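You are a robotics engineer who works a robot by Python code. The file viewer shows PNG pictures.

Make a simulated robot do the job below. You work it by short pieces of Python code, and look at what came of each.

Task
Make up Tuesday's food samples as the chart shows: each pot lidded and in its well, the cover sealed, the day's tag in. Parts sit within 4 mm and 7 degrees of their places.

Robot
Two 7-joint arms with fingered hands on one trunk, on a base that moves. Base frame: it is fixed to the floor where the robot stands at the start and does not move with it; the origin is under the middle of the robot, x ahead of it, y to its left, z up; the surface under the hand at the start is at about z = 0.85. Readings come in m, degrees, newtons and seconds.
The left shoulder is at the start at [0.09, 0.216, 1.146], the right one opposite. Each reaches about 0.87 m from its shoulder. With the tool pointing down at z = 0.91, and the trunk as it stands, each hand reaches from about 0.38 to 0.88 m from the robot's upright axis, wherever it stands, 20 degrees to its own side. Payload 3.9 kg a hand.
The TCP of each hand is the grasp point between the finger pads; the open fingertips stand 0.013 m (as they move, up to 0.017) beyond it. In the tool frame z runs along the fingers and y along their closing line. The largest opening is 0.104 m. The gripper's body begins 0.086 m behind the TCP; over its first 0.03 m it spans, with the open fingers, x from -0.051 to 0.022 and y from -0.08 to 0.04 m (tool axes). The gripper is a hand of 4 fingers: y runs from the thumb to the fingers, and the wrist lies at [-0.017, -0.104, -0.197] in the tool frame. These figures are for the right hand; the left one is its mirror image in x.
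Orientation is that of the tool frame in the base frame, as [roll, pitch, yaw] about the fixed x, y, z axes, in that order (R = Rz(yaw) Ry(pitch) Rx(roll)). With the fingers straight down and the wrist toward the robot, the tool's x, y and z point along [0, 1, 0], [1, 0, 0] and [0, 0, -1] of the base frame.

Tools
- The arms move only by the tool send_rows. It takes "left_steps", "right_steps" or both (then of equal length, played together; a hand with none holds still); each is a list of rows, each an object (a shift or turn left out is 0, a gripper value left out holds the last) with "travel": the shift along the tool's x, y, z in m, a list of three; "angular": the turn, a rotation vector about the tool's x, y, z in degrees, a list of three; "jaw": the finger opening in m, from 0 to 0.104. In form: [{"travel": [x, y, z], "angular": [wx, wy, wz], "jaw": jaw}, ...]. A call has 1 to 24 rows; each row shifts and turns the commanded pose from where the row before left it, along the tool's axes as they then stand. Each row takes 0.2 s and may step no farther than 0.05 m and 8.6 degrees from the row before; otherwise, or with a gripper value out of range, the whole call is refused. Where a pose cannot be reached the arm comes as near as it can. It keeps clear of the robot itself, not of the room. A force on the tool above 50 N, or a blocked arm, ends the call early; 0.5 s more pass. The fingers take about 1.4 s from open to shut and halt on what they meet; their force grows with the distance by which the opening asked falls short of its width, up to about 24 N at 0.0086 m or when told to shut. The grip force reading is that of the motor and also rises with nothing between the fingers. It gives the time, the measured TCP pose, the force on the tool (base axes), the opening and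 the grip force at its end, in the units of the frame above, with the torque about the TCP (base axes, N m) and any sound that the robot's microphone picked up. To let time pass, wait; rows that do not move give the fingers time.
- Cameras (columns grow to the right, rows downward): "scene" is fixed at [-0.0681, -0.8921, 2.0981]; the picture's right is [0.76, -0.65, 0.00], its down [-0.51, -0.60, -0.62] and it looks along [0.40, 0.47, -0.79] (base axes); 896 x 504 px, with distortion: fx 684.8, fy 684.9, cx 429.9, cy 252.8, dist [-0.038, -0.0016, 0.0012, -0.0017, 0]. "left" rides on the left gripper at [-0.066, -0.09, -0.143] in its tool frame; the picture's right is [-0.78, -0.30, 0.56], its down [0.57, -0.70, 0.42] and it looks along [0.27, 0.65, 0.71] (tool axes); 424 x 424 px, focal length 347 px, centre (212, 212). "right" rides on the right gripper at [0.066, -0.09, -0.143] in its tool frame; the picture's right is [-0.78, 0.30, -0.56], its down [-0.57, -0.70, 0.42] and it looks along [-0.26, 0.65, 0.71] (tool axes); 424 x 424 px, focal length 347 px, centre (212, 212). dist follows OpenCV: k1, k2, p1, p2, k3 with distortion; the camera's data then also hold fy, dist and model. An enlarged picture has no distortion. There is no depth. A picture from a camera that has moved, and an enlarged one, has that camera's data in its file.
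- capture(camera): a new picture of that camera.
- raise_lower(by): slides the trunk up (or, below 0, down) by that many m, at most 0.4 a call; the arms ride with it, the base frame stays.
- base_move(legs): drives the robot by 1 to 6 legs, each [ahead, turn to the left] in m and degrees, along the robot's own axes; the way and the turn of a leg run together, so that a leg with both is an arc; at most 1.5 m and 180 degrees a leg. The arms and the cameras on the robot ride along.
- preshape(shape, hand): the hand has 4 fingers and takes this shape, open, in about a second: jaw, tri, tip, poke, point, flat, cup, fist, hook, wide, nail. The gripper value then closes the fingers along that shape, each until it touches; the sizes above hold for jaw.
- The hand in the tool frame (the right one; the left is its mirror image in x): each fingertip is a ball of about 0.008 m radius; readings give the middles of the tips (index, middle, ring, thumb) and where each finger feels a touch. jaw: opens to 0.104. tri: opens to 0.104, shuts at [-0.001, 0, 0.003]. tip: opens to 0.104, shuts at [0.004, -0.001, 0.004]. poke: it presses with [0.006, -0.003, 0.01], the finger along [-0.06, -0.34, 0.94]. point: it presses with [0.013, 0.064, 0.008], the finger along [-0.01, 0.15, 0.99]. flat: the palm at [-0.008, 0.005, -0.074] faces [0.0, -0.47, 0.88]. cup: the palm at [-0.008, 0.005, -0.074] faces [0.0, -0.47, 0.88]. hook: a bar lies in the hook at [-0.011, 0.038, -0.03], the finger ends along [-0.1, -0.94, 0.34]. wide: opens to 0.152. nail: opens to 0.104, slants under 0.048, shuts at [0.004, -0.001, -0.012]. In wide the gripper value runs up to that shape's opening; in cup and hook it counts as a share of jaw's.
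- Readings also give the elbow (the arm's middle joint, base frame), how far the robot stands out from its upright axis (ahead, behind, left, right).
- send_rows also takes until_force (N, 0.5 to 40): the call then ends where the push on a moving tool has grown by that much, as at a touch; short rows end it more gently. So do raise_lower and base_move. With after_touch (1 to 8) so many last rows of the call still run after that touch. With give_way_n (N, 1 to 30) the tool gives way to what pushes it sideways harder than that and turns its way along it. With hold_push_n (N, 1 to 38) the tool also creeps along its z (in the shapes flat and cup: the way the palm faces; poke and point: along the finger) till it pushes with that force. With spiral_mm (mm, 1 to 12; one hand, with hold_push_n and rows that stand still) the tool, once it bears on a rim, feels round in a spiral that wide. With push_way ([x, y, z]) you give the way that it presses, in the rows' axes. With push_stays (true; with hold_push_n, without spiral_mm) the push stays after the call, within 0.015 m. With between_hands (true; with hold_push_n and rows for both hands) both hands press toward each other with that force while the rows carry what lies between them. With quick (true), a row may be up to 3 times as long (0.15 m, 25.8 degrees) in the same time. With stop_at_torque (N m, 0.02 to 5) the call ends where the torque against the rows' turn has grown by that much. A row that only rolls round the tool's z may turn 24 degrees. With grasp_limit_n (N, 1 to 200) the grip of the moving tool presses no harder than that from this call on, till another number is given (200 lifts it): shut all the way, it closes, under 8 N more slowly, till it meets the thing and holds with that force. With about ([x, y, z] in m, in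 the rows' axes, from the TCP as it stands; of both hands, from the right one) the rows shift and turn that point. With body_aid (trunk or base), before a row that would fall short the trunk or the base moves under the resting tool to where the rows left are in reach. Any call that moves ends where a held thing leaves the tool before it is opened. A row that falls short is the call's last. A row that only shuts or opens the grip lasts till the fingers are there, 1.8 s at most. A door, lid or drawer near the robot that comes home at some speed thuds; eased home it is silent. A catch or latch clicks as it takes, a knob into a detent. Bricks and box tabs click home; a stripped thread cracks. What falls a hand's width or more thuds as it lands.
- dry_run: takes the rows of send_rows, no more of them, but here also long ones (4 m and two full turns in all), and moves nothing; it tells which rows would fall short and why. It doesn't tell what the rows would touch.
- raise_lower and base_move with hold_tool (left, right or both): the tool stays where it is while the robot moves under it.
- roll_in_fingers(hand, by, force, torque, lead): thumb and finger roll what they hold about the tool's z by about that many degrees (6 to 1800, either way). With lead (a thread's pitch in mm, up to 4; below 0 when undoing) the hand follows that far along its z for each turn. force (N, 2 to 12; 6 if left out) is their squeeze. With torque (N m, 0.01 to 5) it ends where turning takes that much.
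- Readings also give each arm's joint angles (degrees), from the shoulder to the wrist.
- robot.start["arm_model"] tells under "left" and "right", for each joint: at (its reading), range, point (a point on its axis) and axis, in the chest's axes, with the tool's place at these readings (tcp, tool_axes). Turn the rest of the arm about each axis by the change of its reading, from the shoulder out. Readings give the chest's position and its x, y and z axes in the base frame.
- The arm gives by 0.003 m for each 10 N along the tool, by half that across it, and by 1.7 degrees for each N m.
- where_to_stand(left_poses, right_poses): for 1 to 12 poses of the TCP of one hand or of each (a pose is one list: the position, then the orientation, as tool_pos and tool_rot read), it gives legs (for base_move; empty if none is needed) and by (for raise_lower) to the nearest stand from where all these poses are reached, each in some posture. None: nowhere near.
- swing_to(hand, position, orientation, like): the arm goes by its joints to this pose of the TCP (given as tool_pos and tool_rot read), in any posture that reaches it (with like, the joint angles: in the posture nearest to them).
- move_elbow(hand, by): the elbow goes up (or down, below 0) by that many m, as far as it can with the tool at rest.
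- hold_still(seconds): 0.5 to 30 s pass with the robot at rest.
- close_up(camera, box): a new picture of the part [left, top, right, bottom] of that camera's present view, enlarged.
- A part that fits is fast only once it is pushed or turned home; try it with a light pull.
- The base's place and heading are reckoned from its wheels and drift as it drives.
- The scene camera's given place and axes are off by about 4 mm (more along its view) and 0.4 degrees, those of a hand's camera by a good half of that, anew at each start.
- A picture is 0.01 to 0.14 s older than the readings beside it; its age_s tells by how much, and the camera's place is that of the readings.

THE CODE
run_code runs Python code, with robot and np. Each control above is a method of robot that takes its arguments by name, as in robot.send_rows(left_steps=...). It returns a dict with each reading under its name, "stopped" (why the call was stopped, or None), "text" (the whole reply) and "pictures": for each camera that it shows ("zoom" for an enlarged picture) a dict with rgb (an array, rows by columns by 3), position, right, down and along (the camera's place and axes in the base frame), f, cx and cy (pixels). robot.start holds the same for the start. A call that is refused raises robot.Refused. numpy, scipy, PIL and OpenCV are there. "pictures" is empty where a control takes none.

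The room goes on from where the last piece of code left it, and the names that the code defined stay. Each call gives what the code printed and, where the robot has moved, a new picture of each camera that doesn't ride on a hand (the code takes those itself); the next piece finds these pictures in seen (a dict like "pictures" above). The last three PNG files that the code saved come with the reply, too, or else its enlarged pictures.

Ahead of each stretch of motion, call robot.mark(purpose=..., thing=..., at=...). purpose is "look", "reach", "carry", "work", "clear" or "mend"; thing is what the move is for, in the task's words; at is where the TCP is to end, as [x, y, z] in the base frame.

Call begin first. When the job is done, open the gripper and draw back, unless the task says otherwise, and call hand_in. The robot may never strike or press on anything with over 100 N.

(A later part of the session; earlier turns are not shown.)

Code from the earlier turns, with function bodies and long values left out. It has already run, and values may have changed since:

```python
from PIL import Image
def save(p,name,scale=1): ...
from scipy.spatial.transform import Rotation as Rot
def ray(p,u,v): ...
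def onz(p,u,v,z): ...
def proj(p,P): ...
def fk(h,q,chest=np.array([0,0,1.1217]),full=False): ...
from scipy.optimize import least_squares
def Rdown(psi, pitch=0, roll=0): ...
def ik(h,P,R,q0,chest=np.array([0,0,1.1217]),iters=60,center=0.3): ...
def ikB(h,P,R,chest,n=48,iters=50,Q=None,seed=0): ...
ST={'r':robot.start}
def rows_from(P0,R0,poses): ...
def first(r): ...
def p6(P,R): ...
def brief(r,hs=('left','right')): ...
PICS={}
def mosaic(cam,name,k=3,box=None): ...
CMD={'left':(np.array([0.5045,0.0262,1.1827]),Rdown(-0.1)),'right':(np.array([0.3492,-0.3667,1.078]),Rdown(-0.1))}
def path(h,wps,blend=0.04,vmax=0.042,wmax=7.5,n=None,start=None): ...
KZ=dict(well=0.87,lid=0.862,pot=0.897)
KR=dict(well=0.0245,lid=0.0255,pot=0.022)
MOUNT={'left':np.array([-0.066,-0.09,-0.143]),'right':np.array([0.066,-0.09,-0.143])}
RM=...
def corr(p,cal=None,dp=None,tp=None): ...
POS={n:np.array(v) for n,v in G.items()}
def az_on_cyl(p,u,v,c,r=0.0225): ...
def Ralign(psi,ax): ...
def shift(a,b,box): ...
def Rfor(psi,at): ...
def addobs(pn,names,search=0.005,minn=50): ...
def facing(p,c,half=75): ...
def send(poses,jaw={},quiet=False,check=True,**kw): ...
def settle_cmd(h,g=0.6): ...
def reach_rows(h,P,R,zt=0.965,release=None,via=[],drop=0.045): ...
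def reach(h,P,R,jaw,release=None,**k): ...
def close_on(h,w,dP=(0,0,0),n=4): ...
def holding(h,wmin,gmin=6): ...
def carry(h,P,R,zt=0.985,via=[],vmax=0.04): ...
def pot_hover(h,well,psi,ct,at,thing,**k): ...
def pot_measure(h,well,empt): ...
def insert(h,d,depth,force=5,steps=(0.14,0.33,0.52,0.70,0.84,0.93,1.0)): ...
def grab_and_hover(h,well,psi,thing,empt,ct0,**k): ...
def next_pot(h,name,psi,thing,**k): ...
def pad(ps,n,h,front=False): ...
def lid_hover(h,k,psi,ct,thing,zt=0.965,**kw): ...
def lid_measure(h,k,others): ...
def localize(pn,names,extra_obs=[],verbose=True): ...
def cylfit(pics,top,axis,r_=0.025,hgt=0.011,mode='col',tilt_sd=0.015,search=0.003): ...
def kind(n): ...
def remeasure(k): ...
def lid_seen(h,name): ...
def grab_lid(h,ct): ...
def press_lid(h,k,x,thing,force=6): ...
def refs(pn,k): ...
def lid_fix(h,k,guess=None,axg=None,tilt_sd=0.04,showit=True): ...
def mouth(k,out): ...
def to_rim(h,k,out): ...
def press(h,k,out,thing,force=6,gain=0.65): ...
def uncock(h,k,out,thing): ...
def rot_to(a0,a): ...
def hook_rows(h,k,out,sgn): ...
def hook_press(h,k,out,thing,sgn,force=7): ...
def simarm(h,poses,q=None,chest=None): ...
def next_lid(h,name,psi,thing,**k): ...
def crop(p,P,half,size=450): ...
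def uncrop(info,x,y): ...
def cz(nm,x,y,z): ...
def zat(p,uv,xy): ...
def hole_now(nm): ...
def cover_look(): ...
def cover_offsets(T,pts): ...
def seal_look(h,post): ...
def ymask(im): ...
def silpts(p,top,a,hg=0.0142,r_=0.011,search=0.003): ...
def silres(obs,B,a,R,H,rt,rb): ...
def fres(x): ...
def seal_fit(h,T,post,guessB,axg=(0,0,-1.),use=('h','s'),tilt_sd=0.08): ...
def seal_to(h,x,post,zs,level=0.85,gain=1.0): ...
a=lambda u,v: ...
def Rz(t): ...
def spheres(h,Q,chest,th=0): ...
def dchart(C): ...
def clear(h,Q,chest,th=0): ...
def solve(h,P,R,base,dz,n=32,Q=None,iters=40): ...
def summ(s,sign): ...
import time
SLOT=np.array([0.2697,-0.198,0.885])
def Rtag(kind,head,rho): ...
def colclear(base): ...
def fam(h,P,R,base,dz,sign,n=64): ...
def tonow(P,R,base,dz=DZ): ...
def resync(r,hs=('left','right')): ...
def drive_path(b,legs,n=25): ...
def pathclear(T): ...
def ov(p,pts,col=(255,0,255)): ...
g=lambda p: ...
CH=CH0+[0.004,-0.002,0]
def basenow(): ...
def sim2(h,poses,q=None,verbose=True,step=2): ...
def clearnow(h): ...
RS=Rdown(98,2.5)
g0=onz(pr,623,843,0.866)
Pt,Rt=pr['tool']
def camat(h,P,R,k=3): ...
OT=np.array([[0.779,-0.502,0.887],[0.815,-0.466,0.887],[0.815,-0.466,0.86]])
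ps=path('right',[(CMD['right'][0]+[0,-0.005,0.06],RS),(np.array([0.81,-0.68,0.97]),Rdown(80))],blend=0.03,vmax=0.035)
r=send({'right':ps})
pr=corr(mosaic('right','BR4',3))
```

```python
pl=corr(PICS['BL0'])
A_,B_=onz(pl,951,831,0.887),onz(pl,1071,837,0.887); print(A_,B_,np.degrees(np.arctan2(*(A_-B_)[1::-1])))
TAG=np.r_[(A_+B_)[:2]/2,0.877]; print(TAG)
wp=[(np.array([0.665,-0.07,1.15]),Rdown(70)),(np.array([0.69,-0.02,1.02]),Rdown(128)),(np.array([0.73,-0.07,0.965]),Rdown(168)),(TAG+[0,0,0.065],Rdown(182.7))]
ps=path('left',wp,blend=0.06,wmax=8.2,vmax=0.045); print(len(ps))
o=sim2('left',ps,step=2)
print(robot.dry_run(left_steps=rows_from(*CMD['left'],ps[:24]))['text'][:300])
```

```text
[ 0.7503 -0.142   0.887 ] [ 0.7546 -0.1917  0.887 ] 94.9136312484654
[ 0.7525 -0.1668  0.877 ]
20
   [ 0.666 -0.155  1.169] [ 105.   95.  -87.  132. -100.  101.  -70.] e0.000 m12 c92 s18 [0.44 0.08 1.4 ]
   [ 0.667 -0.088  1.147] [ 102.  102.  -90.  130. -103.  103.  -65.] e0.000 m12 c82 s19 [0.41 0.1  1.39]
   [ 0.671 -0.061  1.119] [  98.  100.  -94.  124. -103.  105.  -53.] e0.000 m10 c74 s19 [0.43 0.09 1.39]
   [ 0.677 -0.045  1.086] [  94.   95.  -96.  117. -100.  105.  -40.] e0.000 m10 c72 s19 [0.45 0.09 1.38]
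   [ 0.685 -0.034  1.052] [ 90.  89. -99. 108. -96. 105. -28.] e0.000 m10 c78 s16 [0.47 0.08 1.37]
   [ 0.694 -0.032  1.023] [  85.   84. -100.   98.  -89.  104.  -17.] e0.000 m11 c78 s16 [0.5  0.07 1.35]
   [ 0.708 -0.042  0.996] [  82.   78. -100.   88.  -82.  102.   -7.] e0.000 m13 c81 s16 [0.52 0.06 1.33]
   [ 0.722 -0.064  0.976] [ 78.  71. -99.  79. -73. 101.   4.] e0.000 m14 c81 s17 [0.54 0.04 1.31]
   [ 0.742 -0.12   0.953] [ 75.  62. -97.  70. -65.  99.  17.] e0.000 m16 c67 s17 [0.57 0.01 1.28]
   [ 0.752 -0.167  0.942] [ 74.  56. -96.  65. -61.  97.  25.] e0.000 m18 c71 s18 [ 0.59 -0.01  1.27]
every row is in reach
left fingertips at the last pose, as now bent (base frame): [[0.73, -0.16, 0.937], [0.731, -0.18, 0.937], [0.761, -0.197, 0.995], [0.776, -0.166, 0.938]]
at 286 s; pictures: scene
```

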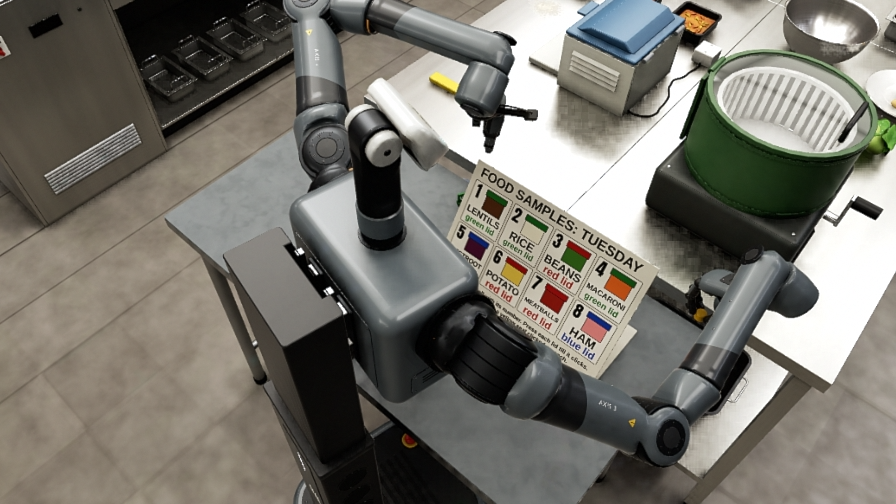

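```python
pr4=corr(PICS['BR4'])
A_,B_=onz(pr4,485,371,0.887),onz(pr4,595,356,0.887); print(A_,B_,np.linalg.norm(A_-B_),np.degrees(np.arctan2(*(B_-A_)[1::-1])))
print(onz(pr4,447,457,0.85),onz(pr4,556,431,0.85),onz(pr4,429,426,0.85))
OTG=np.r_[(A_+B_)[:2]/2,0.877]; OH=np.degrees(np.arctan2(*(B_-A_)[1::-1]))
c,th=basenow(); Bn=(c[0],c[1],th)
t=time.time()
for h in ('left','right'):
  for dz in (0.15,0.25):
    print(h,dz)
    for head in (OH-90,OH+90,OH,OH+180):
        for sign in (-1,1):
            print('  %4d %2d'%(head,sign),' | '.join('%d: '%rho+summ(solve(h,OTG,Rtag('',head,rho),Bn,dz,n=16),sign) for rho in (-35,-20,0,20,35)))
print(time.time()-t)
```

```text
[ 0.7788 -0.502   0.887 ] [ 0.8127 -0.4656  0.887 ] 0.04979700226337356 47.057120184979134
[ 0.7848 -0.5076  0.85  ] [ 0.8193 -0.4683  0.85  ] [ 0.7754 -0.4992  0.85  ]
left 0.15
   -42 -1 -35: m 38 c -39 j4  84 | -20: m 34 c -47 j4  87 | 0: m 45 c -40 j4  91 | 20: m 12 c  27 j4  71 | 35: m 16 c  55 j4  61
   -42  1 -35: m 28 c -39 j4  77 | -20: m 33 c -47 j4  79 | 0: m 34 c  -4 j4  75 | 20: m 25 c  -2 j4  82 | 35: m 22 c   0 j4  77
   137 -1 -35:       --        | -20:       --        | 0:       --        | 20:       --        | 35:       --       
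   137  1 -35:       --        | -20:       --        | 0:       --        | 20:       --        | 35:       --       
    47 -1 -35:       --        | -20: m  3 c -35 j4  20 | 0: m 12 c -37 j4  60 | 20: m 19 c -43 j4  75 | 35: m 13 c -33 j4  95
    47  1 -35:       --        | -20:       --        | 0: m 27 c -37 j4  50 | 20: m 36 c -43 j4  71 | 35: m 18 c -36 j4  93
   227 -1 -35: m 11 c  56 j4  67 | -20: m  9 c  65 j4  55 | 0: m 30 c  -3 j4  39 | 20:       --        | 35:       --       
   227  1 -35: m 22 c   6 j4  78 | -20: m 39 c  24 j4  56 | 0: m 13 c   5 j4  15 | 20:       --        | 35:       --       
left 0.25
   -42 -1 -35: m 32 c -39 j4  65 | -20: m 11 c -47 j4  65 | 0: m 48 c -39 j4  75 | 20: m 13 c  27 j4  52 | 35: m 15 c  51 j4  37
   -42  1 -35: m 22 c -39 j4  59 | -20: m 25 c -47 j4  63 | 0: m  5 c  -4 j4  60 | 20: m 33 c  -8 j4  59 | 35: m 23 c -10 j4  53
   137 -1 -35:       --        | -20:       --        | 0:       --        | 20:       --        | 35:       --       
   137  1 -35:       --        | -20:       --        | 0:       --        | 20:       --        | 35:       --       
    47 -1 -35:       --        | -20:       --        | 0: m 12 c -37 j4  39 | 20: m 12 c -43 j4  54 | 35: m 10 c -33 j4  76
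    47  1 -35:       --        | -20:       --        | 0: m  6 c -37 j4  43 | 20: m 26 c -43 j4  53 | 35: m 18 c -37 j4  76
   227 -1 -35: m  8 c  55 j4  46 | -20: m  5 c  57 j4  29 | 0:       --        | 20:       --        | 35:       --       
   227  1 -35: m 32 c  -5 j4  54 | -20: m 30 c  11 j4  32 | 0:       --        | 20:       --        | 35:       --       
right 0.15
   -42 -1 -35: m 27 c -30 j4 106 | -20: m  0 c -46 j4 108 | 0: m 21 c -35 j4  85 | 20: m 11 c -35 j4  65 | 35: m  9 c -40 j4  43
   -42  1 -35:       --        | -20: m  9 c -46 j4 105 | 0: m 42 c -26 j4  81 | 20: m 32 c  21 j4  60 | 35: m 23 c  13 j4  38
   137 -1 -35:       --        | -20:       --        | 0: m 27 c  -6 j4  50 | 20: m  4 c  47 j4  55 | 35: m  2 c  25 j4  64
   137  1 -35:       --        | -20:       --        | 0: m 25 c  -4 j4  27 | 20: m 48 c  42 j4  53 | 35: m 55 c  53 j4  63
    47 -1 -35: m 11 c  27 j4  54 | -20: m  9 c  17 j4  70 | 0: m 19 c -19 j4  92 | 20: m 39 c -53 j4 105 | 35: m 40 c -38 j4 102
    47  1 -35: m 44 c  41 j4  58 | -20: m 32 c  17 j4  75 | 0:       --        | 20: m 15 c -53 j4  95 | 35: m  7 c -42 j4 100
   227 -1 -35: m 18 c -40 j4  60 | -20: m 14 c -32 j4  59 | 0: m  0 c -30 j4  20 | 20:       --        | 35:       --       
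   227  1 -35: m  2 c -33 j4  57 | -20: m 19 c  13 j4  33 | 0: m 16 c  16 j4  18 | 20:       --        | 35:       --       
right 0.25
   -42 -1 -35: m 42 c -30 j4  83 | -20: m 49 c -46 j4  84 | 0: m 33 c -34 j4  72 | 20: m 22 c -31 j4  53 | 35:       --       
   -42  1 -35:       --        | -20: m 10 c -46 j4  90 | 0: m 33 c -26 j4  66 | 20: m 30 c  20 j4  41 | 35:       --       
   137 -1 -35:       --        | -20:       --        | 0:       --        | 20: m  2 c  42 j4  29 | 35: m 32 c -19 j4  60
   137  1 -35:       --        | -20:       --        | 0:       --        | 20: m 27 c  16 j4  29 | 35: m 40 c  42 j4  42
    47 -1 -35: m 11 c  11 j4  21 | -20: m 11 c  17 j4  51 | 0: m 13 c -19 j4  69 | 20: m 49 c -53 j4  88 | 35: m 33 c -38 j4  84
    47  1 -35: m 27 c  41 j4  29 | -20: m 34 c  17 j4  57 | 0: m 10 c -25 j4  70 | 20: m  1 c -53 j4  81 | 35:       --       
   227 -1 -35:       --        | -20:       --        | 0:       --        | 20:       --        | 35:       --       
   227  1 -35:       --        | -20:       --        | 0:       --        | 20:       --        | 35:       --       
8.009034395217896
at 286 s; pictures: none, as the robot has not moved
```

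```python
P0,R0=CMD['left']
def los(o,T):
    s=(o[2]-1.113)/(o[2]-T[2]); q=o+s*(T-o); e=CH[2]-CH[3]; n=np.array([-e[1],e[0],0]); n/=np.linalg.norm(n); return (q-CH[3])@n
OT=np.array([[0.7788,-0.502,0.86],[0.8127,-0.4656,0.86],[0.7788,-0.502,0.887],[0.8127,-0.4656,0.887]])
from scipy.optimize import minimize
def cand(x): return P0+x[:3]*0.005,Rot.from_rotvec(np.radians(x[3:])).as_matrix()@R0
def cons(x):
    c_=camat('left',*cand(x),k=1); uv=proj(c_,OT); return np.r_[408-uv[:,0],408-uv[:,1],uv[:,1]-20,[(los(c_['position'],T)-0.014)*1e3 for T in OT],x[2]]
s=minimize(lambda x:(x**2).sum(),np.zeros(6),constraints={'type':'ineq','fun':cons},method='SLSQP'); print(s.x,s.success,cons(s.x))
PLK=cand(s.x); print(PLK[0],np.linalg.norm(s.x[3:]))
ps=path('left',[PLK],wmax=8); o=sim2('left',ps,step=1)
```

```text
[  1.2381 -18.293    6.6079 -25.8669   0.1688  -7.3597] True [  6.7748  34.373   -0.      29.243  127.2804 152.8461 131.6789 158.3294
 260.7196 235.1539 256.3211 229.6706   0.      20.2353   3.2343  24.5569
   6.6079]
[ 0.6726 -0.2981  1.2143] 26.89404538125236
   [ 0.667 -0.219  1.186] [108.  89. -83. 131. -96.  96. -73.] e0.000 m13 c96 s18 [0.47 0.06 1.42]
   [ 0.669 -0.242  1.194] [107.  90. -82. 130. -93.  91. -74.] e0.000 m14 c100 s18 [0.47 0.07 1.41]
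   [ 0.67  -0.266  1.203] [106.  90. -80. 129. -90.  85. -74.] e0.000 m15 c104 s18 [0.46 0.07 1.41]
   [ 0.672 -0.289  1.211] [105.  91. -79. 129. -87.  79. -74.] e0.000 m15 c108 s18 [0.46 0.07 1.41]
   [ 0.673 -0.298  1.214] [105.  91. -79. 128. -86.  77. -74.] e0.000 m16 c109 s18 [0.46 0.07 1.41]
at 286 s; pictures: none, as the robot has not moved
```

```python
robot.mark(purpose='look',thing='TUE tag',at=[float(x) for x in PLK[0]])
r=send({'left':ps})
pl=corr(mosaic('left','BL1',3)); Image.fromarray(pl['rgb']).save('a.png')
u,v=proj(pl,OT.mean(0))/3; x0=float(min(u-35,354)); z=robot.close_up(camera='left',box=[x0,float(v-35),x0+70,float(v+35)])['pictures']['zoom']; save(z,'b.png',2)
```

```text
t 288.4 stopped None {}
  left [0.6727, -0.2985, 1.213] [-164.0, 20.8, 125.8] F [0.3, -0.7, 0.9] T [0.02, -0.01, 0.0] w 0.0272 g 0.1 q [103.5, 90.6, -77.2, 128.8, -86.5, 77.2, -72.9]
at 288 s; pictures: scene, a.png, b.png
```

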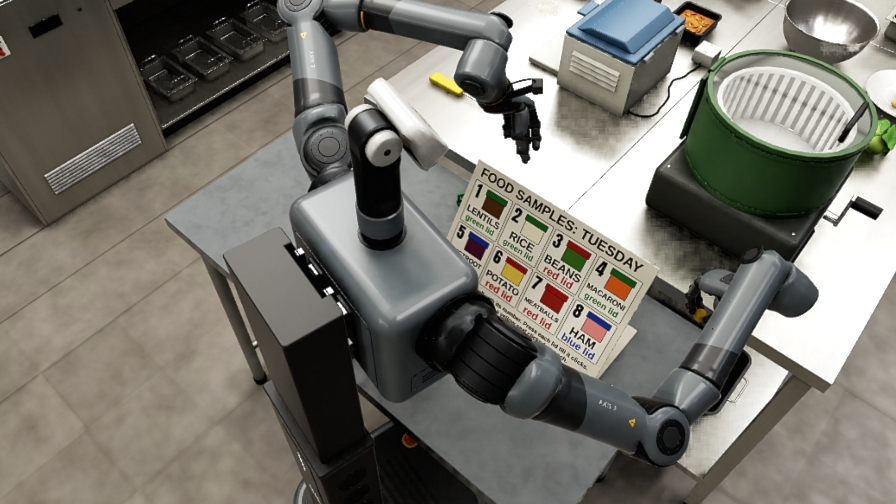

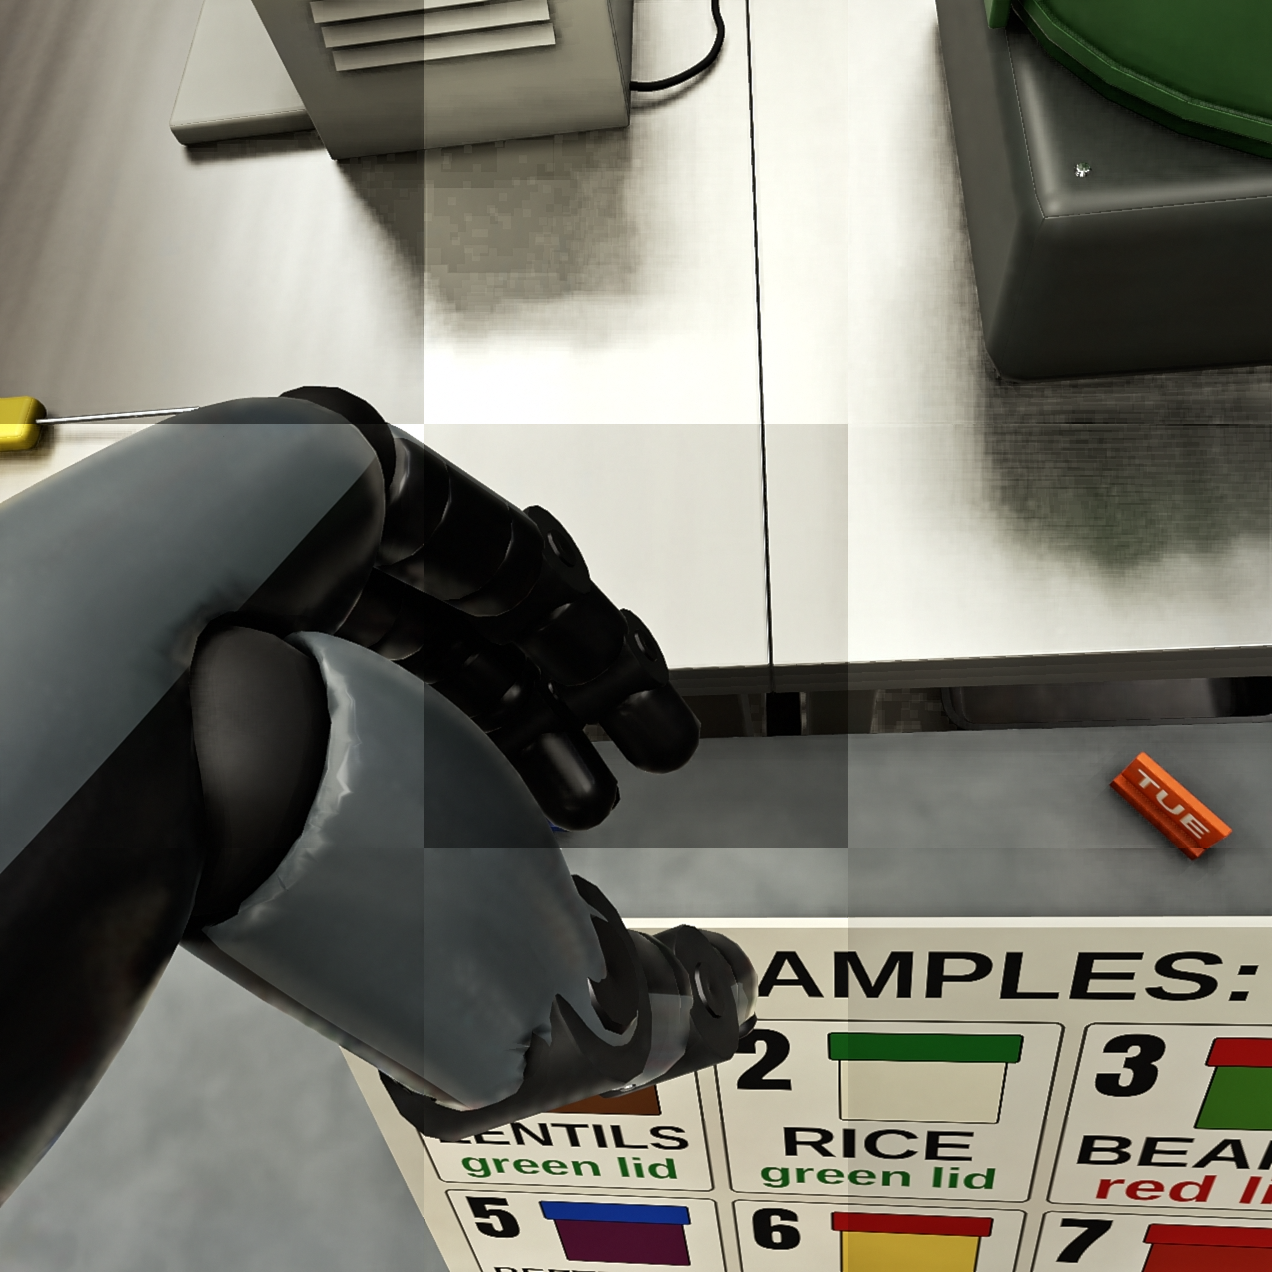

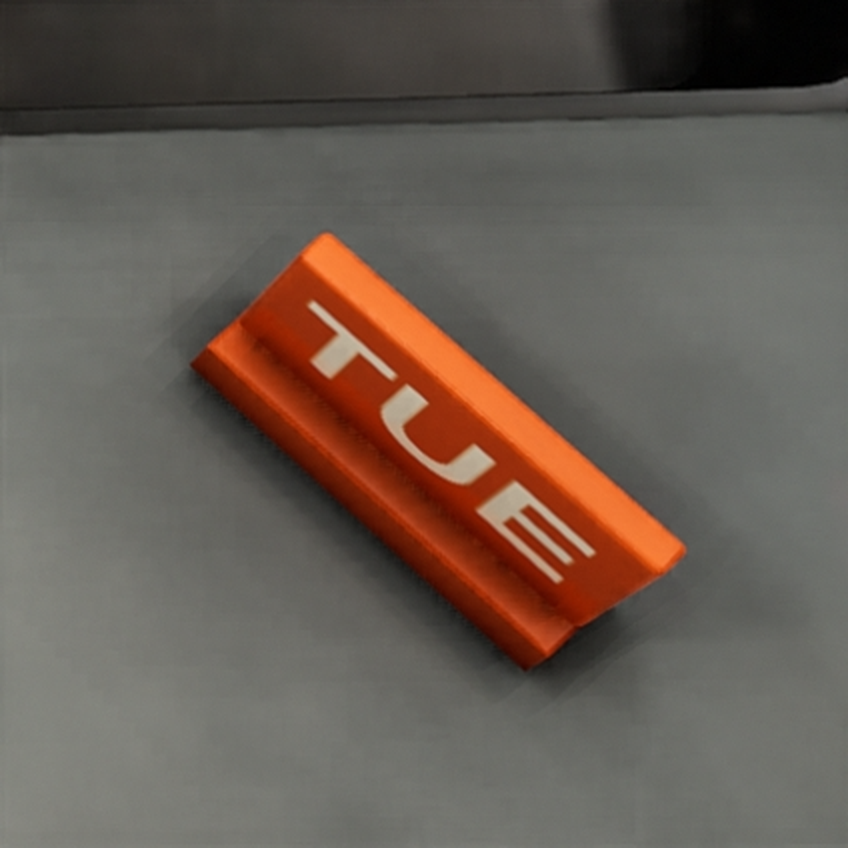

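```python
pl=corr(PICS['BL1'])
print('chart top',onz(pl,790,922,1.11),onz(pl,1260,920,1.11),'model x at these y',[CH[3,0]+(y-CH[3,1])*(CH[2,0]-CH[3,0])/(CH[2,1]-CH[3,1]) for y in (-0.3,-0.4)])
print('counter',onz(pl,700,668,0.9),onz(pl,1260,644,0.9), 'tag',onz(pl,1141,756,0.887),onz(pl,1228,832,0.887))
def fam2(h,P,R,base,dz,sign,n=96):
    chest=np.array([base[0],base[1],1.1225+dz]); M=Rz(base[2]).T
    Q,e,m,pts=ikB(h,M@(np.array(P)-chest),M@R,np.zeros(3),n=n,iters=8)
    for _ in range(4): Q,e,m,pts=ikB(h,M@(np.array(P)-chest),M@R,np.zeros(3),iters=8,Q=Q)
    k=(e<0.002)&(Q[:,5]*sign>0)&(m>1); Q=Q[k]; m=m[k]; el=pts[k][:,3]@Rz(base[2]).T+chest
    if not len(Q): return []
    C,Rr=spheres(h,Q,chest,base[2]); d=dchart(C)-Rr; o=np.argsort(el[:,2])
    return [(Q[i],m[i],d[i].min(),d[i].argmin(),el[i]) for i in o if el[i][2]>chest[2]-0.1]
for dz in (0.15,0.21):
  for psi,rho in ((-43,25),(-55,15),(-55,25),(-43,35)):
    F=fam2('left',OTG,Rtag('',psi,rho),Bn,dz,-1,n=200); print(dz,psi,rho,len(F))
    for q,m,d,i,el in F[::-max(1,len(F)//5)]: print('    ',q.round(0),'m%.0f c%.0f sph%d'%(m,d*1e3,i),el.round(2))
```

```text
chart top [ 0.6791 -0.3215  1.11  ] [ 0.6956 -0.4332  1.11  ] model x at these y [np.float64(0.679875), np.float64(0.6942980769230769)]
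counter [ 0.829  -0.2569  0.9   ] [ 0.8685 -0.5187  0.9   ] tag [ 0.8113 -0.4687  0.887 ] [ 0.7795 -0.5048  0.887 ]
0.15 -43 25 13
     [ 104.   12. -146.   65. -121.  -25.  -73.] m1 c36 sph20 [ 0.62 -0.24  1.33]
     [ 102.   16. -139.   66. -133.  -20.  -68.] m8 c36 sph20 [ 0.62 -0.22  1.33]
     [  92.   30. -118.   84.  136.   -4.    4.] m28 c1 sph11 [ 0.63 -0.15  1.3 ]
     [  85.   34. -115.   87.   84.   -4.   47.] m32 c-16 sph9 [ 0.62 -0.12  1.27]
     [  75.   37. -100.   88.   81.  -14.   39.] m47 c-20 sph9 [ 0.61 -0.09  1.23]
     [ 67.  38. -91.  87.  78. -21.  35.] m56 c-27 sph8 [ 0.6  -0.08  1.2 ]
     [ 60.  37. -81.  87.  74. -27.  32.] m57 c-38 sph7 [ 0.59 -0.08  1.17]
0.15 -55 15 14
     [ 106.   11. -143.   65. -135.  -22.  -73.] m4 c29 sph20 [ 0.61 -0.25  1.34]
     [ 102.   18. -131.   70. -162.  -15.  -56.] m2 c29 sph20 [ 0.62 -0.22  1.33]
     [  90.   31. -116.   86.  105.   -9.   17.] m31 c-9 sph11 [ 0.63 -0.15  1.29]
     [  80.   35. -103.   86.   89.  -17.   22.] m44 c-14 sph10 [ 0.62 -0.11  1.25]
     [ 72.  36. -93.  86.  82. -24.  21.] m54 c-19 sph9 [ 0.61 -0.1   1.22]
     [ 71.  36. -92.  86.  82. -25.  20.] m55 c-19 sph9 [ 0.61 -0.1   1.22]
     [ 66.  35. -85.  86.  78. -30.  19.] m58 c-25 sph8 [ 0.6  -0.09  1.19]
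0.15 -55 25 16
     [ 100.   12. -142.   58. -139.  -33.  -67.] m5 c50 sph20 [ 0.62 -0.24  1.31]
     [  98.   17. -133.   60. -154.  -29.  -60.] m10 c50 sph20 [ 0.62 -0.22  1.31]
     [ 71.  34. -89.  78. 111. -28.  -3.] m53 c6 sph8 [ 0.61 -0.11  1.21]
     [ 69.  34. -87.  78. 108. -29.  -2.] m56 c2 sph7 [ 0.61 -0.1   1.21]
     [ 67.  34. -83.  78. 104. -31.  -1.] m57 c-4 sph7 [ 0.61 -0.1   1.2 ]
     [ 62.  33. -78.  79.  98. -35.   1.] m56 c-16 sph6 [ 0.6  -0.1   1.18]
0.15 -43 35 18
     [  99.   14. -145.   58. -123.  -34.  -68.] m2 c55 sph20 [ 0.62 -0.23  1.3 ]
     [  98.   15. -142.   59. -127.  -33.  -67.] m5 c55 sph20 [ 0.62 -0.22  1.3 ]
     [  94.   21. -130.   62. -146.  -27.  -59.] m17 c55 sph20 [ 0.63 -0.19  1.29]
     [  78.   34. -100.   77.  140.  -17.  -11.] m24 c19 sph8 [ 0.62 -0.11  1.24]
     [ 68.  37. -89.  80. 115. -21.   6.] m49 c-4 sph7 [ 0.61 -0.09  1.21]
     [ 65.  37. -85.  81. 108. -23.   9.] m56 c-12 sph7 [ 0.6  -0.08  1.19]
0.21 -43 25 11
     [  93.   10. -143.   55. -127.  -23.  -73.] m4 c36 sph20 [ 0.62 -0.24  1.33]
     [  93.   11. -140.   55. -131.  -22.  -71.] m7 c36 sph20 [ 0.62 -0.23  1.33]
     [  91.   14. -133.   57. -144.  -18.  -65.] m14 c36 sph20 [ 0.62 -0.22  1.33]
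     [  81.   25. -114.   74.  134.   -6.   -3.] m30 c5 sph11 [ 0.62 -0.16  1.3 ]
     [  73.   30. -107.   77.   93.   -8.   29.] m40 c-16 sph10 [ 0.62 -0.13  1.27]
     [ 66.  31. -96.  78.  84. -15.  28.] m51 c-22 sph9 [ 0.6  -0.11  1.24]
0.21 -55 15 9
     [  96.    6. -145.   54. -134.  -23.  -76.] m2 c29 sph20 [ 0.61 -0.26  1.34]
     [  96.    7. -142.   55. -139.  -22.  -73.] m5 c29 sph20 [ 0.61 -0.25  1.34]
     [  94.   11. -136.   57. -152.  -19.  -67.] m11 c29 sph20 [ 0.62 -0.24  1.34]
     [  93.   12. -134.   58. -157.  -17.  -64.] m7 c29 sph20 [ 0.62 -0.24  1.34]
     [  85.   23. -117.   74.  128.   -8.   -7.] m30 c1 sph11 [ 0.63 -0.17  1.31]
     [  80.   26. -112.   76.  105.  -10.   10.] m35 c-8 sph11 [ 0.62 -0.15  1.29]
     [  75.   28. -105.   77.   94.  -14.   14.] m42 c-12 sph10 [ 0.62 -0.14  1.27]
     [  75.   28. -105.   77.   94.  -14.   14.] m42 c-12 sph10 [ 0.62 -0.14  1.27]
     [  72.   29. -102.   77.   90.  -16.   14.] m45 c-14 sph10 [ 0.61 -0.13  1.26]
0.21 -55 25 7
     [  90.    8. -140.   46. -143.  -33.  -67.] m7 c50 sph20 [ 0.62 -0.24  1.31]
     [  89.   10. -135.   47. -151.  -32.  -64.] m12 c50 sph20 [ 0.62 -0.23  1.31]
     [  88.   11. -133.   48. -155.  -31.  -63.] m9 c50 sph20 [ 0.62 -0.23  1.31]
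     [ 89. -22. 145.  43. -63. -59. -73.] m1 c31 sph8 [ 0.56 -0.34  1.28]
     [ 72.  25. -98.  64. 134. -25. -23.] m30 c27 sph9 [ 0.62 -0.15  1.26]
     [ 66.  27. -88.  66. 116. -28. -14.] m48 c13 sph8 [ 0.61 -0.13  1.24]
     [ 66.  27. -88.  66. 116. -28. -14.] m48 c12 sph8 [ 0.6  -0.13  1.24]
0.21 -43 35 12
     [  88.    9. -146.   46. -125.  -36.  -68.] m1 c55 sph20 [ 0.62 -0.23  1.3 ]
     [  86.   13. -135.   48. -140.  -31.  -63.] m12 c55 sph20 [ 0.62 -0.21  1.3 ]
     [  85.   15. -131.   49. -145.  -30.  -62.] m16 c55 sph20 [ 0.62 -0.21  1.3 ]
     [  83.   17. -124.   51. -156.  -27.  -57.] m8 c55 sph8 [ 0.62 -0.19  1.29]
     [ 88. -20. 145.  46. -54. -61. -68.] m2 c22 sph8 [ 0.56 -0.33  1.27]
     [ 69.  28. -96.  64. 143. -21. -21.] m21 c22 sph8 [ 0.61 -0.13  1.25]
at 288 s; pictures: none, as the robot has not moved
```

```python
pl=corr(PICS['BL1']); Pt,Rt=pl['tool']
def on_tool_x(p,u,v,x):
    Pt,Rt=p['tool']; o,d=ray(p,u,v); o=Rt.T@(o-Pt); d=Rt.T@d; return o+d*(x-o[0])/d[0]
for nm,uv,x in [('DIP',(643,642),-0.018),('PIP',(561,546),-0.018),('MCP',(345,420),-0.02),('thumb IP',(712,990),-0.011),('thumb MP',(610,990),-0.014)]: print(nm,on_tool_x(pl,*uv,x)*1e3)
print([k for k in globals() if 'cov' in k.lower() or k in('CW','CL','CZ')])
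u8=np.array([np.cos(np.radians(8.06)),np.sin(np.radians(8.06))])
print('u slot',SLOT[:2]@u8,'lids',[POS[k]@u8 for k in('l5','l6','l7')],'post',POS['postL']@u8,KR,KZ)
p=corr(PICS['sealL_done']); print('cover corners',onz(p,110,468,0.9185)[:2]@u8,onz(p,720,-2,0.9185)[:2]@u8)
q0=np.array(ST['r']['left_joint angles'])
for psi,rho in ((-45,28),(-50,25)):
  for hz in (0,0.05,0.1,0.2):
    q,e,m=ik('left',Rz(-th)@(OTG+[0,0,hz]-c),Rz(-th)@Rtag('',psi,rho),[100,18,-135,62,-138,-27,-65],np.zeros(3),iters=60,center=0.15)
    dc,dt=clear('left',q[None],c,th); print(psi,rho,hz,q.round(0),'e%.4f m%.0f c%.0f'%(e,m,dc[0]*1e3))
```

```text
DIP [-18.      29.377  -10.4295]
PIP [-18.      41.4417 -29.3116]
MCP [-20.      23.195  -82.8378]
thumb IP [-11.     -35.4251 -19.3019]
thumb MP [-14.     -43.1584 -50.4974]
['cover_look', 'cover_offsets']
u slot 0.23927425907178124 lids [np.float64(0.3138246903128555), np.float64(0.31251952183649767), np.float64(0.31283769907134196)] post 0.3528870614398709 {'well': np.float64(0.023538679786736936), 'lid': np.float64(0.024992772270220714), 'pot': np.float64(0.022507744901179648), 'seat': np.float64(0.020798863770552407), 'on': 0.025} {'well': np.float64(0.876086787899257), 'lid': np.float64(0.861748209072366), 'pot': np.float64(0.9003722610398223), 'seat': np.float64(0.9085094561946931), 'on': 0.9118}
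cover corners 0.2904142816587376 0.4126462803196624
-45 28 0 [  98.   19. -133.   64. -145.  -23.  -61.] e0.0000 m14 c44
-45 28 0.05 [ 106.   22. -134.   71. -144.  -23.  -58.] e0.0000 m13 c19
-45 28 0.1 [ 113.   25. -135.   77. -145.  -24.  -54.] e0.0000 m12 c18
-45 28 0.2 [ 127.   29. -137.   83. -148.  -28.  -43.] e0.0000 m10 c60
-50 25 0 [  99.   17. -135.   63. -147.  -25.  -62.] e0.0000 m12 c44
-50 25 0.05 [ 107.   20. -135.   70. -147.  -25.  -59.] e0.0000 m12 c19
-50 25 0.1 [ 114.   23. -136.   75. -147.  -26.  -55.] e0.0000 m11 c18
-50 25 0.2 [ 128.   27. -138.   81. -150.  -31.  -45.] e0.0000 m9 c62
at 288 s; pictures: none, as the robot has not moved
```

```python
OTG=np.array([0.7957,-0.4850,0.8785]); RT=Rtag('',-45,26); zT=RT[:,2]; print(zT)
HI=OTG+np.array([0.05,0.06,0.27]); MID=OTG+np.array([0.04,0.042,0.11]); HOV=OTG-zT*0.055
ps=path('left',[(HI,RT),(MID,RT),(HOV,RT)],blend=0.05,wmax=8.0); print(len(ps))
o=sim2('left',ps,step=1)
print(robot.dry_run(left_steps=rows_from(*CMD['left'],ps[:24]))['text'][:300])
```

```text
[-0.31   -0.31   -0.8988]
17
   [ 0.682 -0.305  1.211] [102.  90. -78. 127. -87.  74. -78.] e0.000 m17 c107 s18 [0.47 0.07 1.41]
   [ 0.698 -0.316  1.205] [100.  88. -78. 124. -88.  69. -85.] e0.000 m20 c105 s18 [0.48 0.07 1.4 ]
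   [ 0.715 -0.329  1.198] [ 98.  86. -79. 121. -88.  64. -94.] e0.000 m23 c107 s18 [0.49 0.06 1.4 ]
   [ 0.732 -0.342  1.192] [  95.   83.  -79.  117.  -86.   58. -104.] e0.000 m27 c111 s18 [0.5  0.06 1.39]
   [ 0.75  -0.355  1.185] [  93.   80.  -79.  112.  -84.   54. -114.] e0.000 m32 c111 s19 [0.51 0.05 1.38]
   [ 0.767 -0.367  1.178] [  90.   76.  -79.  106.  -80.   50. -126.] e0.000 m38 c109 s19 [0.53 0.04 1.37]
   [ 0.784 -0.38   1.172] [  87.   72.  -78.  100.  -76.   48. -139.] e0.000 m33 c111 s19 [0.54 0.03 1.35]
   [ 0.802 -0.393  1.165] [  84.   67.  -76.   93.  -71.   48. -152.] e0.000 m20 c116 s19 [0.56 0.02 1.34]
   [ 0.818 -0.405  1.158] [  82.   62.  -74.   86.  -66.   49. -166.] e0.000 m6 c122 s19 [ 0.58 -0.    1.32]
   [ 0.83  -0.415  1.147] [  75.   55.  -66.   79.  -67.   54. -172.] e0.027 m0 c128 s19 [ 0.59 -0.02  1.29]
   [ 0.841 -0.426  1.124] [  68.   47.  -56.   72.  -74.   59. -172.] e0.062 m0 c124 s6 [ 0.6  -0.04  1.24]
   [ 0.842 -0.432  1.084] [  62.   42.  -50.   70.  -81.   60. -172.] e0.069 m0 c88 s6 [ 0.59 -0.05  1.21]
   [ 0.839 -0.437  1.045] [  57.   39.  -48.   69.  -86.   59. -172.] e0.081 m0 c57 s6 [ 0.59 -0.06  1.18]
   [ 0.836 -0.442  1.006] [  53.   36.  -47.   67.  -88.   57. -172.] e0.095 m0 c32 s6 [ 0.58 -0.07  1.16]
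   [ 0.828 -0.452  0.968] [  51.   33.  -48.   66.  -90.   53. -172.] e0.106 m0 c13 s6 [ 0.57 -0.08  1.14]
   [ 0.818 -0.462  0.942] [  49.   32.  -50.   65.  -90.   50. -172.] e0.109 m0 c3 s6 [ 0.57 -0.08  1.13]
   [ 0.813 -0.468  0.928] [  49.   31.  -51.   65.  -90.   49. -172.] e0.111 m0 c1 s6 [ 0.57 -0.08  1.13]
left hand would fall short: row 10, 11, 12, 13, 14 (row 10: joint 7 at its end (1 is at the shoulder); short by 0.003 m and 1.0 degrees; another posture of the arm reaches the last pose; with body_aid the robot looks for a place from which the rows are in reach)
left fingertips at the last pose, as
at 288 s; pictures: scene
```

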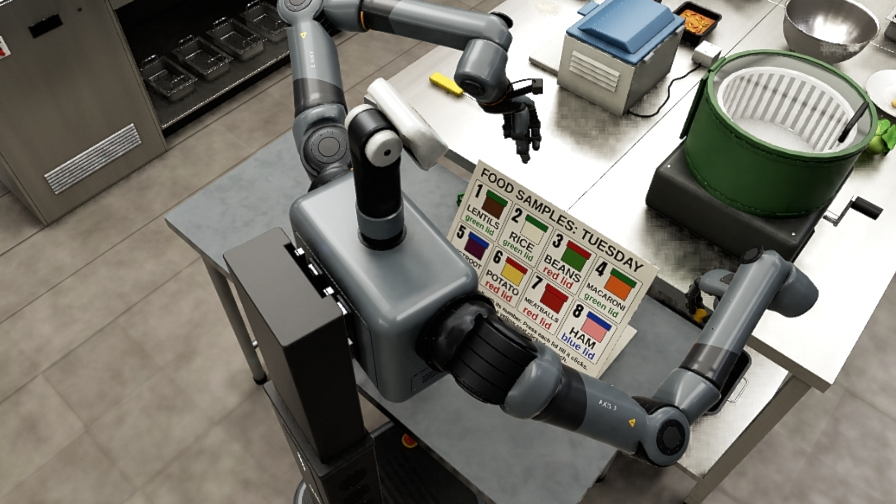

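```python
HI=OTG+np.array([0.04,0.05,0.285])
def ikw(P,R,q0,center=0.15,h='left'):
    c,th=basenow(); return ik(h,Rz(-th)@(np.array(P)-c),Rz(-th)@R,q0,np.zeros(3),iters=60,center=center)
for cen,qq in ((0.15,[127,29,-137,83,-148,-28,-43]),(0,[135,25,-141,80,-135,-35,-45])):
    qH,e,m=ikw(HI,RT,qq,cen); print(qH.round(0),e,m)
    Qs=np.array([q0+(qH-q0)*s for s in np.linspace(0,1,9)]); dc,dt=clear('left',Qs,c,th)
    for q,d in zip(Qs,dc): P,R,pts,_=fk('left',q,np.zeros(3),True); print('    ',(Rz(th)@P+c).round(3),'c%.0f'%(d*1e3),(Rz(th)@pts[3]+c).round(2))
    ps=path('left',[(MID,RT),(HOV,RT),(OTG,RT)],blend=0.05,start=(HI,RT)); o=sim2('left',ps,q=qH,step=1)
```

```text
[ 134.   35. -141.   78. -156.  -39.  -35.] 4.400717891052898e-16 6.095232937333492
     [ 0.672 -0.299  1.213] c107 [0.46 0.07 1.41]
     [ 0.736 -0.347  1.219] c121 [0.49 0.05 1.42]
     [ 0.787 -0.39   1.224] c140 [0.51 0.02 1.43]
     [ 0.823 -0.428  1.226] c144 [ 0.53 -0.    1.44]
     [ 0.844 -0.46   1.223] c145 [ 0.55 -0.04  1.45]
     [ 0.851 -0.481  1.212] c140 [ 0.56 -0.07  1.46]
     [ 0.847 -0.487  1.194] c134 [ 0.56 -0.1   1.48]
     [ 0.841 -0.472  1.175] c132 [ 0.56 -0.14  1.49]
     [ 0.836 -0.435  1.164] c141 [ 0.55 -0.17  1.5 ]
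   [ 0.836 -0.436  1.142] [ 131.   34. -140.   79. -156.  -38.  -37.] e0.000 m7 c128 s19 [ 0.56 -0.17  1.49]
   [ 0.836 -0.438  1.107] [ 127.   33. -139.   78. -156.  -35.  -40.] e0.000 m8 c111 s19 [ 0.57 -0.17  1.47]
   [ 0.836 -0.439  1.068] [ 122.   32. -138.   77. -155.  -32.  -43.] e0.000 m9 c102 s19 [ 0.59 -0.18  1.45]
   [ 0.836 -0.441  1.028] [ 117.   31. -136.   76. -155.  -29.  -46.] e0.000 m9 c82 s20 [ 0.6  -0.18  1.42]
   [ 0.832 -0.446  0.99 ] [ 112.   29. -134.   73. -155.  -27.  -48.] e0.000 m9 c57 s20 [ 0.61 -0.18  1.4 ]
   [ 0.822 -0.457  0.954] [ 107.   27. -133.   72. -155.  -24.  -51.] e0.000 m9 c38 s20 [ 0.62 -0.18  1.37]
   [ 0.81  -0.471  0.919] [ 103.   24. -131.   71. -155.  -21.  -53.] e0.000 m9 c33 s20 [ 0.62 -0.19  1.35]
   [ 0.801 -0.48   0.893] [ 100.   22. -129.   69. -155.  -19.  -54.] e0.000 m9 c37 s20 [ 0.63 -0.2   1.33]
   [ 0.796 -0.485  0.878] [  98.   21. -129.   68. -155.  -18.  -55.] e0.000 m9 c39 s20 [ 0.63 -0.2   1.32]
[ 136.   30. -147.   76. -146.  -42.  -40.] 6.75877333733332e-08 0.0
     [ 0.672 -0.299  1.213] c107 [0.46 0.07 1.41]
     [ 0.732 -0.35   1.214] c116 [0.49 0.05 1.42]
     [ 0.78  -0.395  1.214] c132 [0.52 0.02 1.43]
     [ 0.816 -0.434  1.211] c131 [ 0.54 -0.01  1.44]
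     [ 0.838 -0.464  1.204] c129 [ 0.55 -0.05  1.45]
     [ 0.846 -0.483  1.192] c126 [ 0.56 -0.08  1.47]
     [ 0.846 -0.486  1.178] c124 [ 0.56 -0.12  1.48]
     [ 0.841 -0.471  1.165] c127 [ 0.56 -0.16  1.49]
     [ 0.836 -0.435  1.164] c141 [ 0.55 -0.2   1.5 ]
   [ 0.836 -0.436  1.142] [ 133.   30. -146.   77. -146.  -40.  -42.] e0.000 m1 c128 s19 [ 0.56 -0.19  1.49]
   [ 0.836 -0.438  1.107] [ 129.   29. -145.   76. -145.  -38.  -45.] e0.000 m2 c111 s19 [ 0.57 -0.19  1.47]
   [ 0.836 -0.439  1.068] [ 124.   28. -143.   75. -145.  -35.  -49.] e0.000 m4 c102 s19 [ 0.58 -0.19  1.45]
   [ 0.836 -0.441  1.028] [ 119.   27. -142.   74. -145.  -32.  -52.] e0.000 m5 c82 s20 [ 0.6  -0.2   1.43]
   [ 0.832 -0.446  0.99 ] [ 114.   25. -140.   71. -144.  -30.  -54.] e0.000 m7 c57 s20 [ 0.61 -0.2   1.4 ]
   [ 0.822 -0.457  0.954] [ 110.   23. -138.   70. -144.  -27.  -57.] e0.000 m9 c38 s20 [ 0.62 -0.2   1.38]
   [ 0.81  -0.471  0.919] [ 105.   21. -136.   69. -143.  -24.  -60.] e0.000 m11 c33 s20 [ 0.62 -0.21  1.35]
   [ 0.801 -0.48   0.893] [ 102.   19. -135.   67. -143.  -22.  -61.] e0.000 m12 c37 s20 [ 0.62 -0.21  1.33]
   [ 0.796 -0.485  0.878] [ 100.   18. -134.   66. -143.  -21.  -62.] e0.000 m13 c39 s20 [ 0.62 -0.21  1.32]
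at 288 s; pictures: none, as the robot has not moved
```

```python
for z in (1.10,1.14):
  for psi,rho,pit in ((-45,26,0),(-35,26,0),(-45,15,0),(-40,35,0),(-45,26,-10),(-45,26,10)):
    R_=Rtag('',psi,rho)@Rot.from_euler('x',-pit,degrees=True).as_matrix()
    q,e,m=ikw([0.836,-0.435,z],R_,[127,29,-137,83,-148,-28,-43]); print(z,psi,rho,pit,q.round(0),'e%.3f m%.0f'%(e,m))
for j5 in (-130,-140,-150,-163):
    s=least_squares(lambda x:(lambda P,R:np.r_[Rz(th)@P+c-OTG,0.3*Rot.from_matrix(RT@(Rz(th)@R).T).as_rotvec()])(*fk('left',np.r_[x[:4],j5,x[4:]],np.zeros(3))),[100,18,-134,66,-21,-62]); q=np.r_[s.x[:4],j5,s.x[4:]]
    C,Rr=spheres('left',q[None],c,th); d=(dchart(C)-Rr)[0]; print(q.round(0),'arm clearance %.0f'%(d[:15].min()*1e3),d[:15].argmin(),'hand %.0f'%(d[15:].min()*1e3))
```

```text
1.1 -45 26 0 [ 127.   33. -140.   78. -154.  -35.  -41.] e0.000 m7
1.1 -35 26 0 [ 130.   34. -140.   85. -154.  -24.  -34.] e0.000 m7
1.1 -45 15 0 [ 133.   29. -143.   84. -157.  -26.  -39.] e0.000 m4
1.1 -40 35 0 [ 123.   37. -137.   78. -151.  -36.  -39.] e0.000 m10
1.1 -45 26 -10 [ 125.   26. -142.   68. -158.  -48.  -33.] e0.000 m5
1.1 -45 26 10 [ 125.   41. -135.   86. -148.  -23.  -53.] e0.000 m12
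1.14 -45 26 0 [ 131.   34. -140.   78. -156.  -38.  -37.] e0.000 m7
1.14 -35 26 0 [ 135.   35. -142.   85. -156.  -28.  -29.] e0.000 m5
1.14 -45 15 0 [ 138.   30. -144.   84. -159.  -30.  -36.] e0.000 m3
1.14 -40 35 0 [ 127.   38. -138.   78. -153.  -38.  -35.] e0.000 m9
1.14 -45 26 -10 [ 129.   27. -143.   68. -159.  -51.  -31.] e0.000 m4
1.14 -45 26 10 [ 130.   42. -137.   87. -150.  -25.  -48.] e0.000 m10
[ 102.   14. -141.   64. -130.  -25.  -69.] arm clearance 60 10 hand 39
[ 100.   17. -136.   65. -140.  -22.  -64.] arm clearance 58 10 hand 39
[  99.   20. -131.   67. -150.  -19.  -58.] arm clearance 55 10 hand 39
[  97.   23. -126.   69. -163.  -16.  -50.] arm clearance 49 10 hand 39
at 288 s; pictures: none, as the robot has not moved
```

```python
HI=np.array([0.838,-0.435,1.135]); RH=Rtag('',-43,30)@Rot.from_euler('x',-8,degrees=True).as_matrix()
qH,e,m=ikw(HI,RH,[127,38,-137,83,-148,-28,-43]); print(qH.round(0),e,m)
Qs=np.array([q0+(qH-q0)*s for s in np.linspace(0,1,9)]); dc,dt=clear('left',Qs,c,th); print((dc*1e3).round(0),[ (Rz(th)@fk('left',q,np.zeros(3))[0]+c).round(2).tolist() for q in Qs])
robot.mark(purpose='reach',thing='TUE tag',at=[float(x) for x in OTG])
x6=p6(HI,RH)
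r=robot.swing_to(hand='left',position=x6[:3],orientation=x6[3:],like=[float(x) for x in qH]); resync(r,('left',)); print(first(r)); brief(r,('left','right')); print(clearnow('left'),r['chest position'],holding('right',0.012))
pl=corr(mosaic('left','BL2',3)); Image.fromarray(pl['rgb']).save('a.png')
```

```text
[ 128.   41. -136.   85. -150.  -28.  -45.] 3.7773103002008296e-16 10.502677684639309
[107. 116. 131. 131. 130. 126. 120. 115. 117.] [[0.67, -0.3, 1.21], [0.73, -0.34, 1.21], [0.78, -0.38, 1.21], [0.81, -0.41, 1.21], [0.84, -0.44, 1.2], [0.85, -0.46, 1.19], [0.85, -0.47, 1.17], [0.84, -0.46, 1.15], [0.84, -0.44, 1.14]]
t: 291.2
t 291.2 stopped None {}
  left [0.8381, -0.4354, 1.1351] [172.0, 29.9, 47.2] F [0.1, -0.9, 0.2] T [0.01, -0.01, 0.03] w 0.0272 g 0.1 q [128.5, 41.3, -136.8, 84.8, -149.5, -28.1, -44.7]
  right [0.8088, -0.6807, 0.9721] [-179.9, 0.0, 169.9] F [-0.8, 0.6, 0.2] T [0.0, -0.01, 0.01] w 0.016 g 12.7 q [36.3, 43.4, -17.0, 81.1, 84.4, -89.8, -62.7]
(117, np.int64(19), [0.5632, -0.1361, 1.4808]) [0.2303, -0.3741, 1.2737] True
at 291 s; pictures: scene, a.png
```

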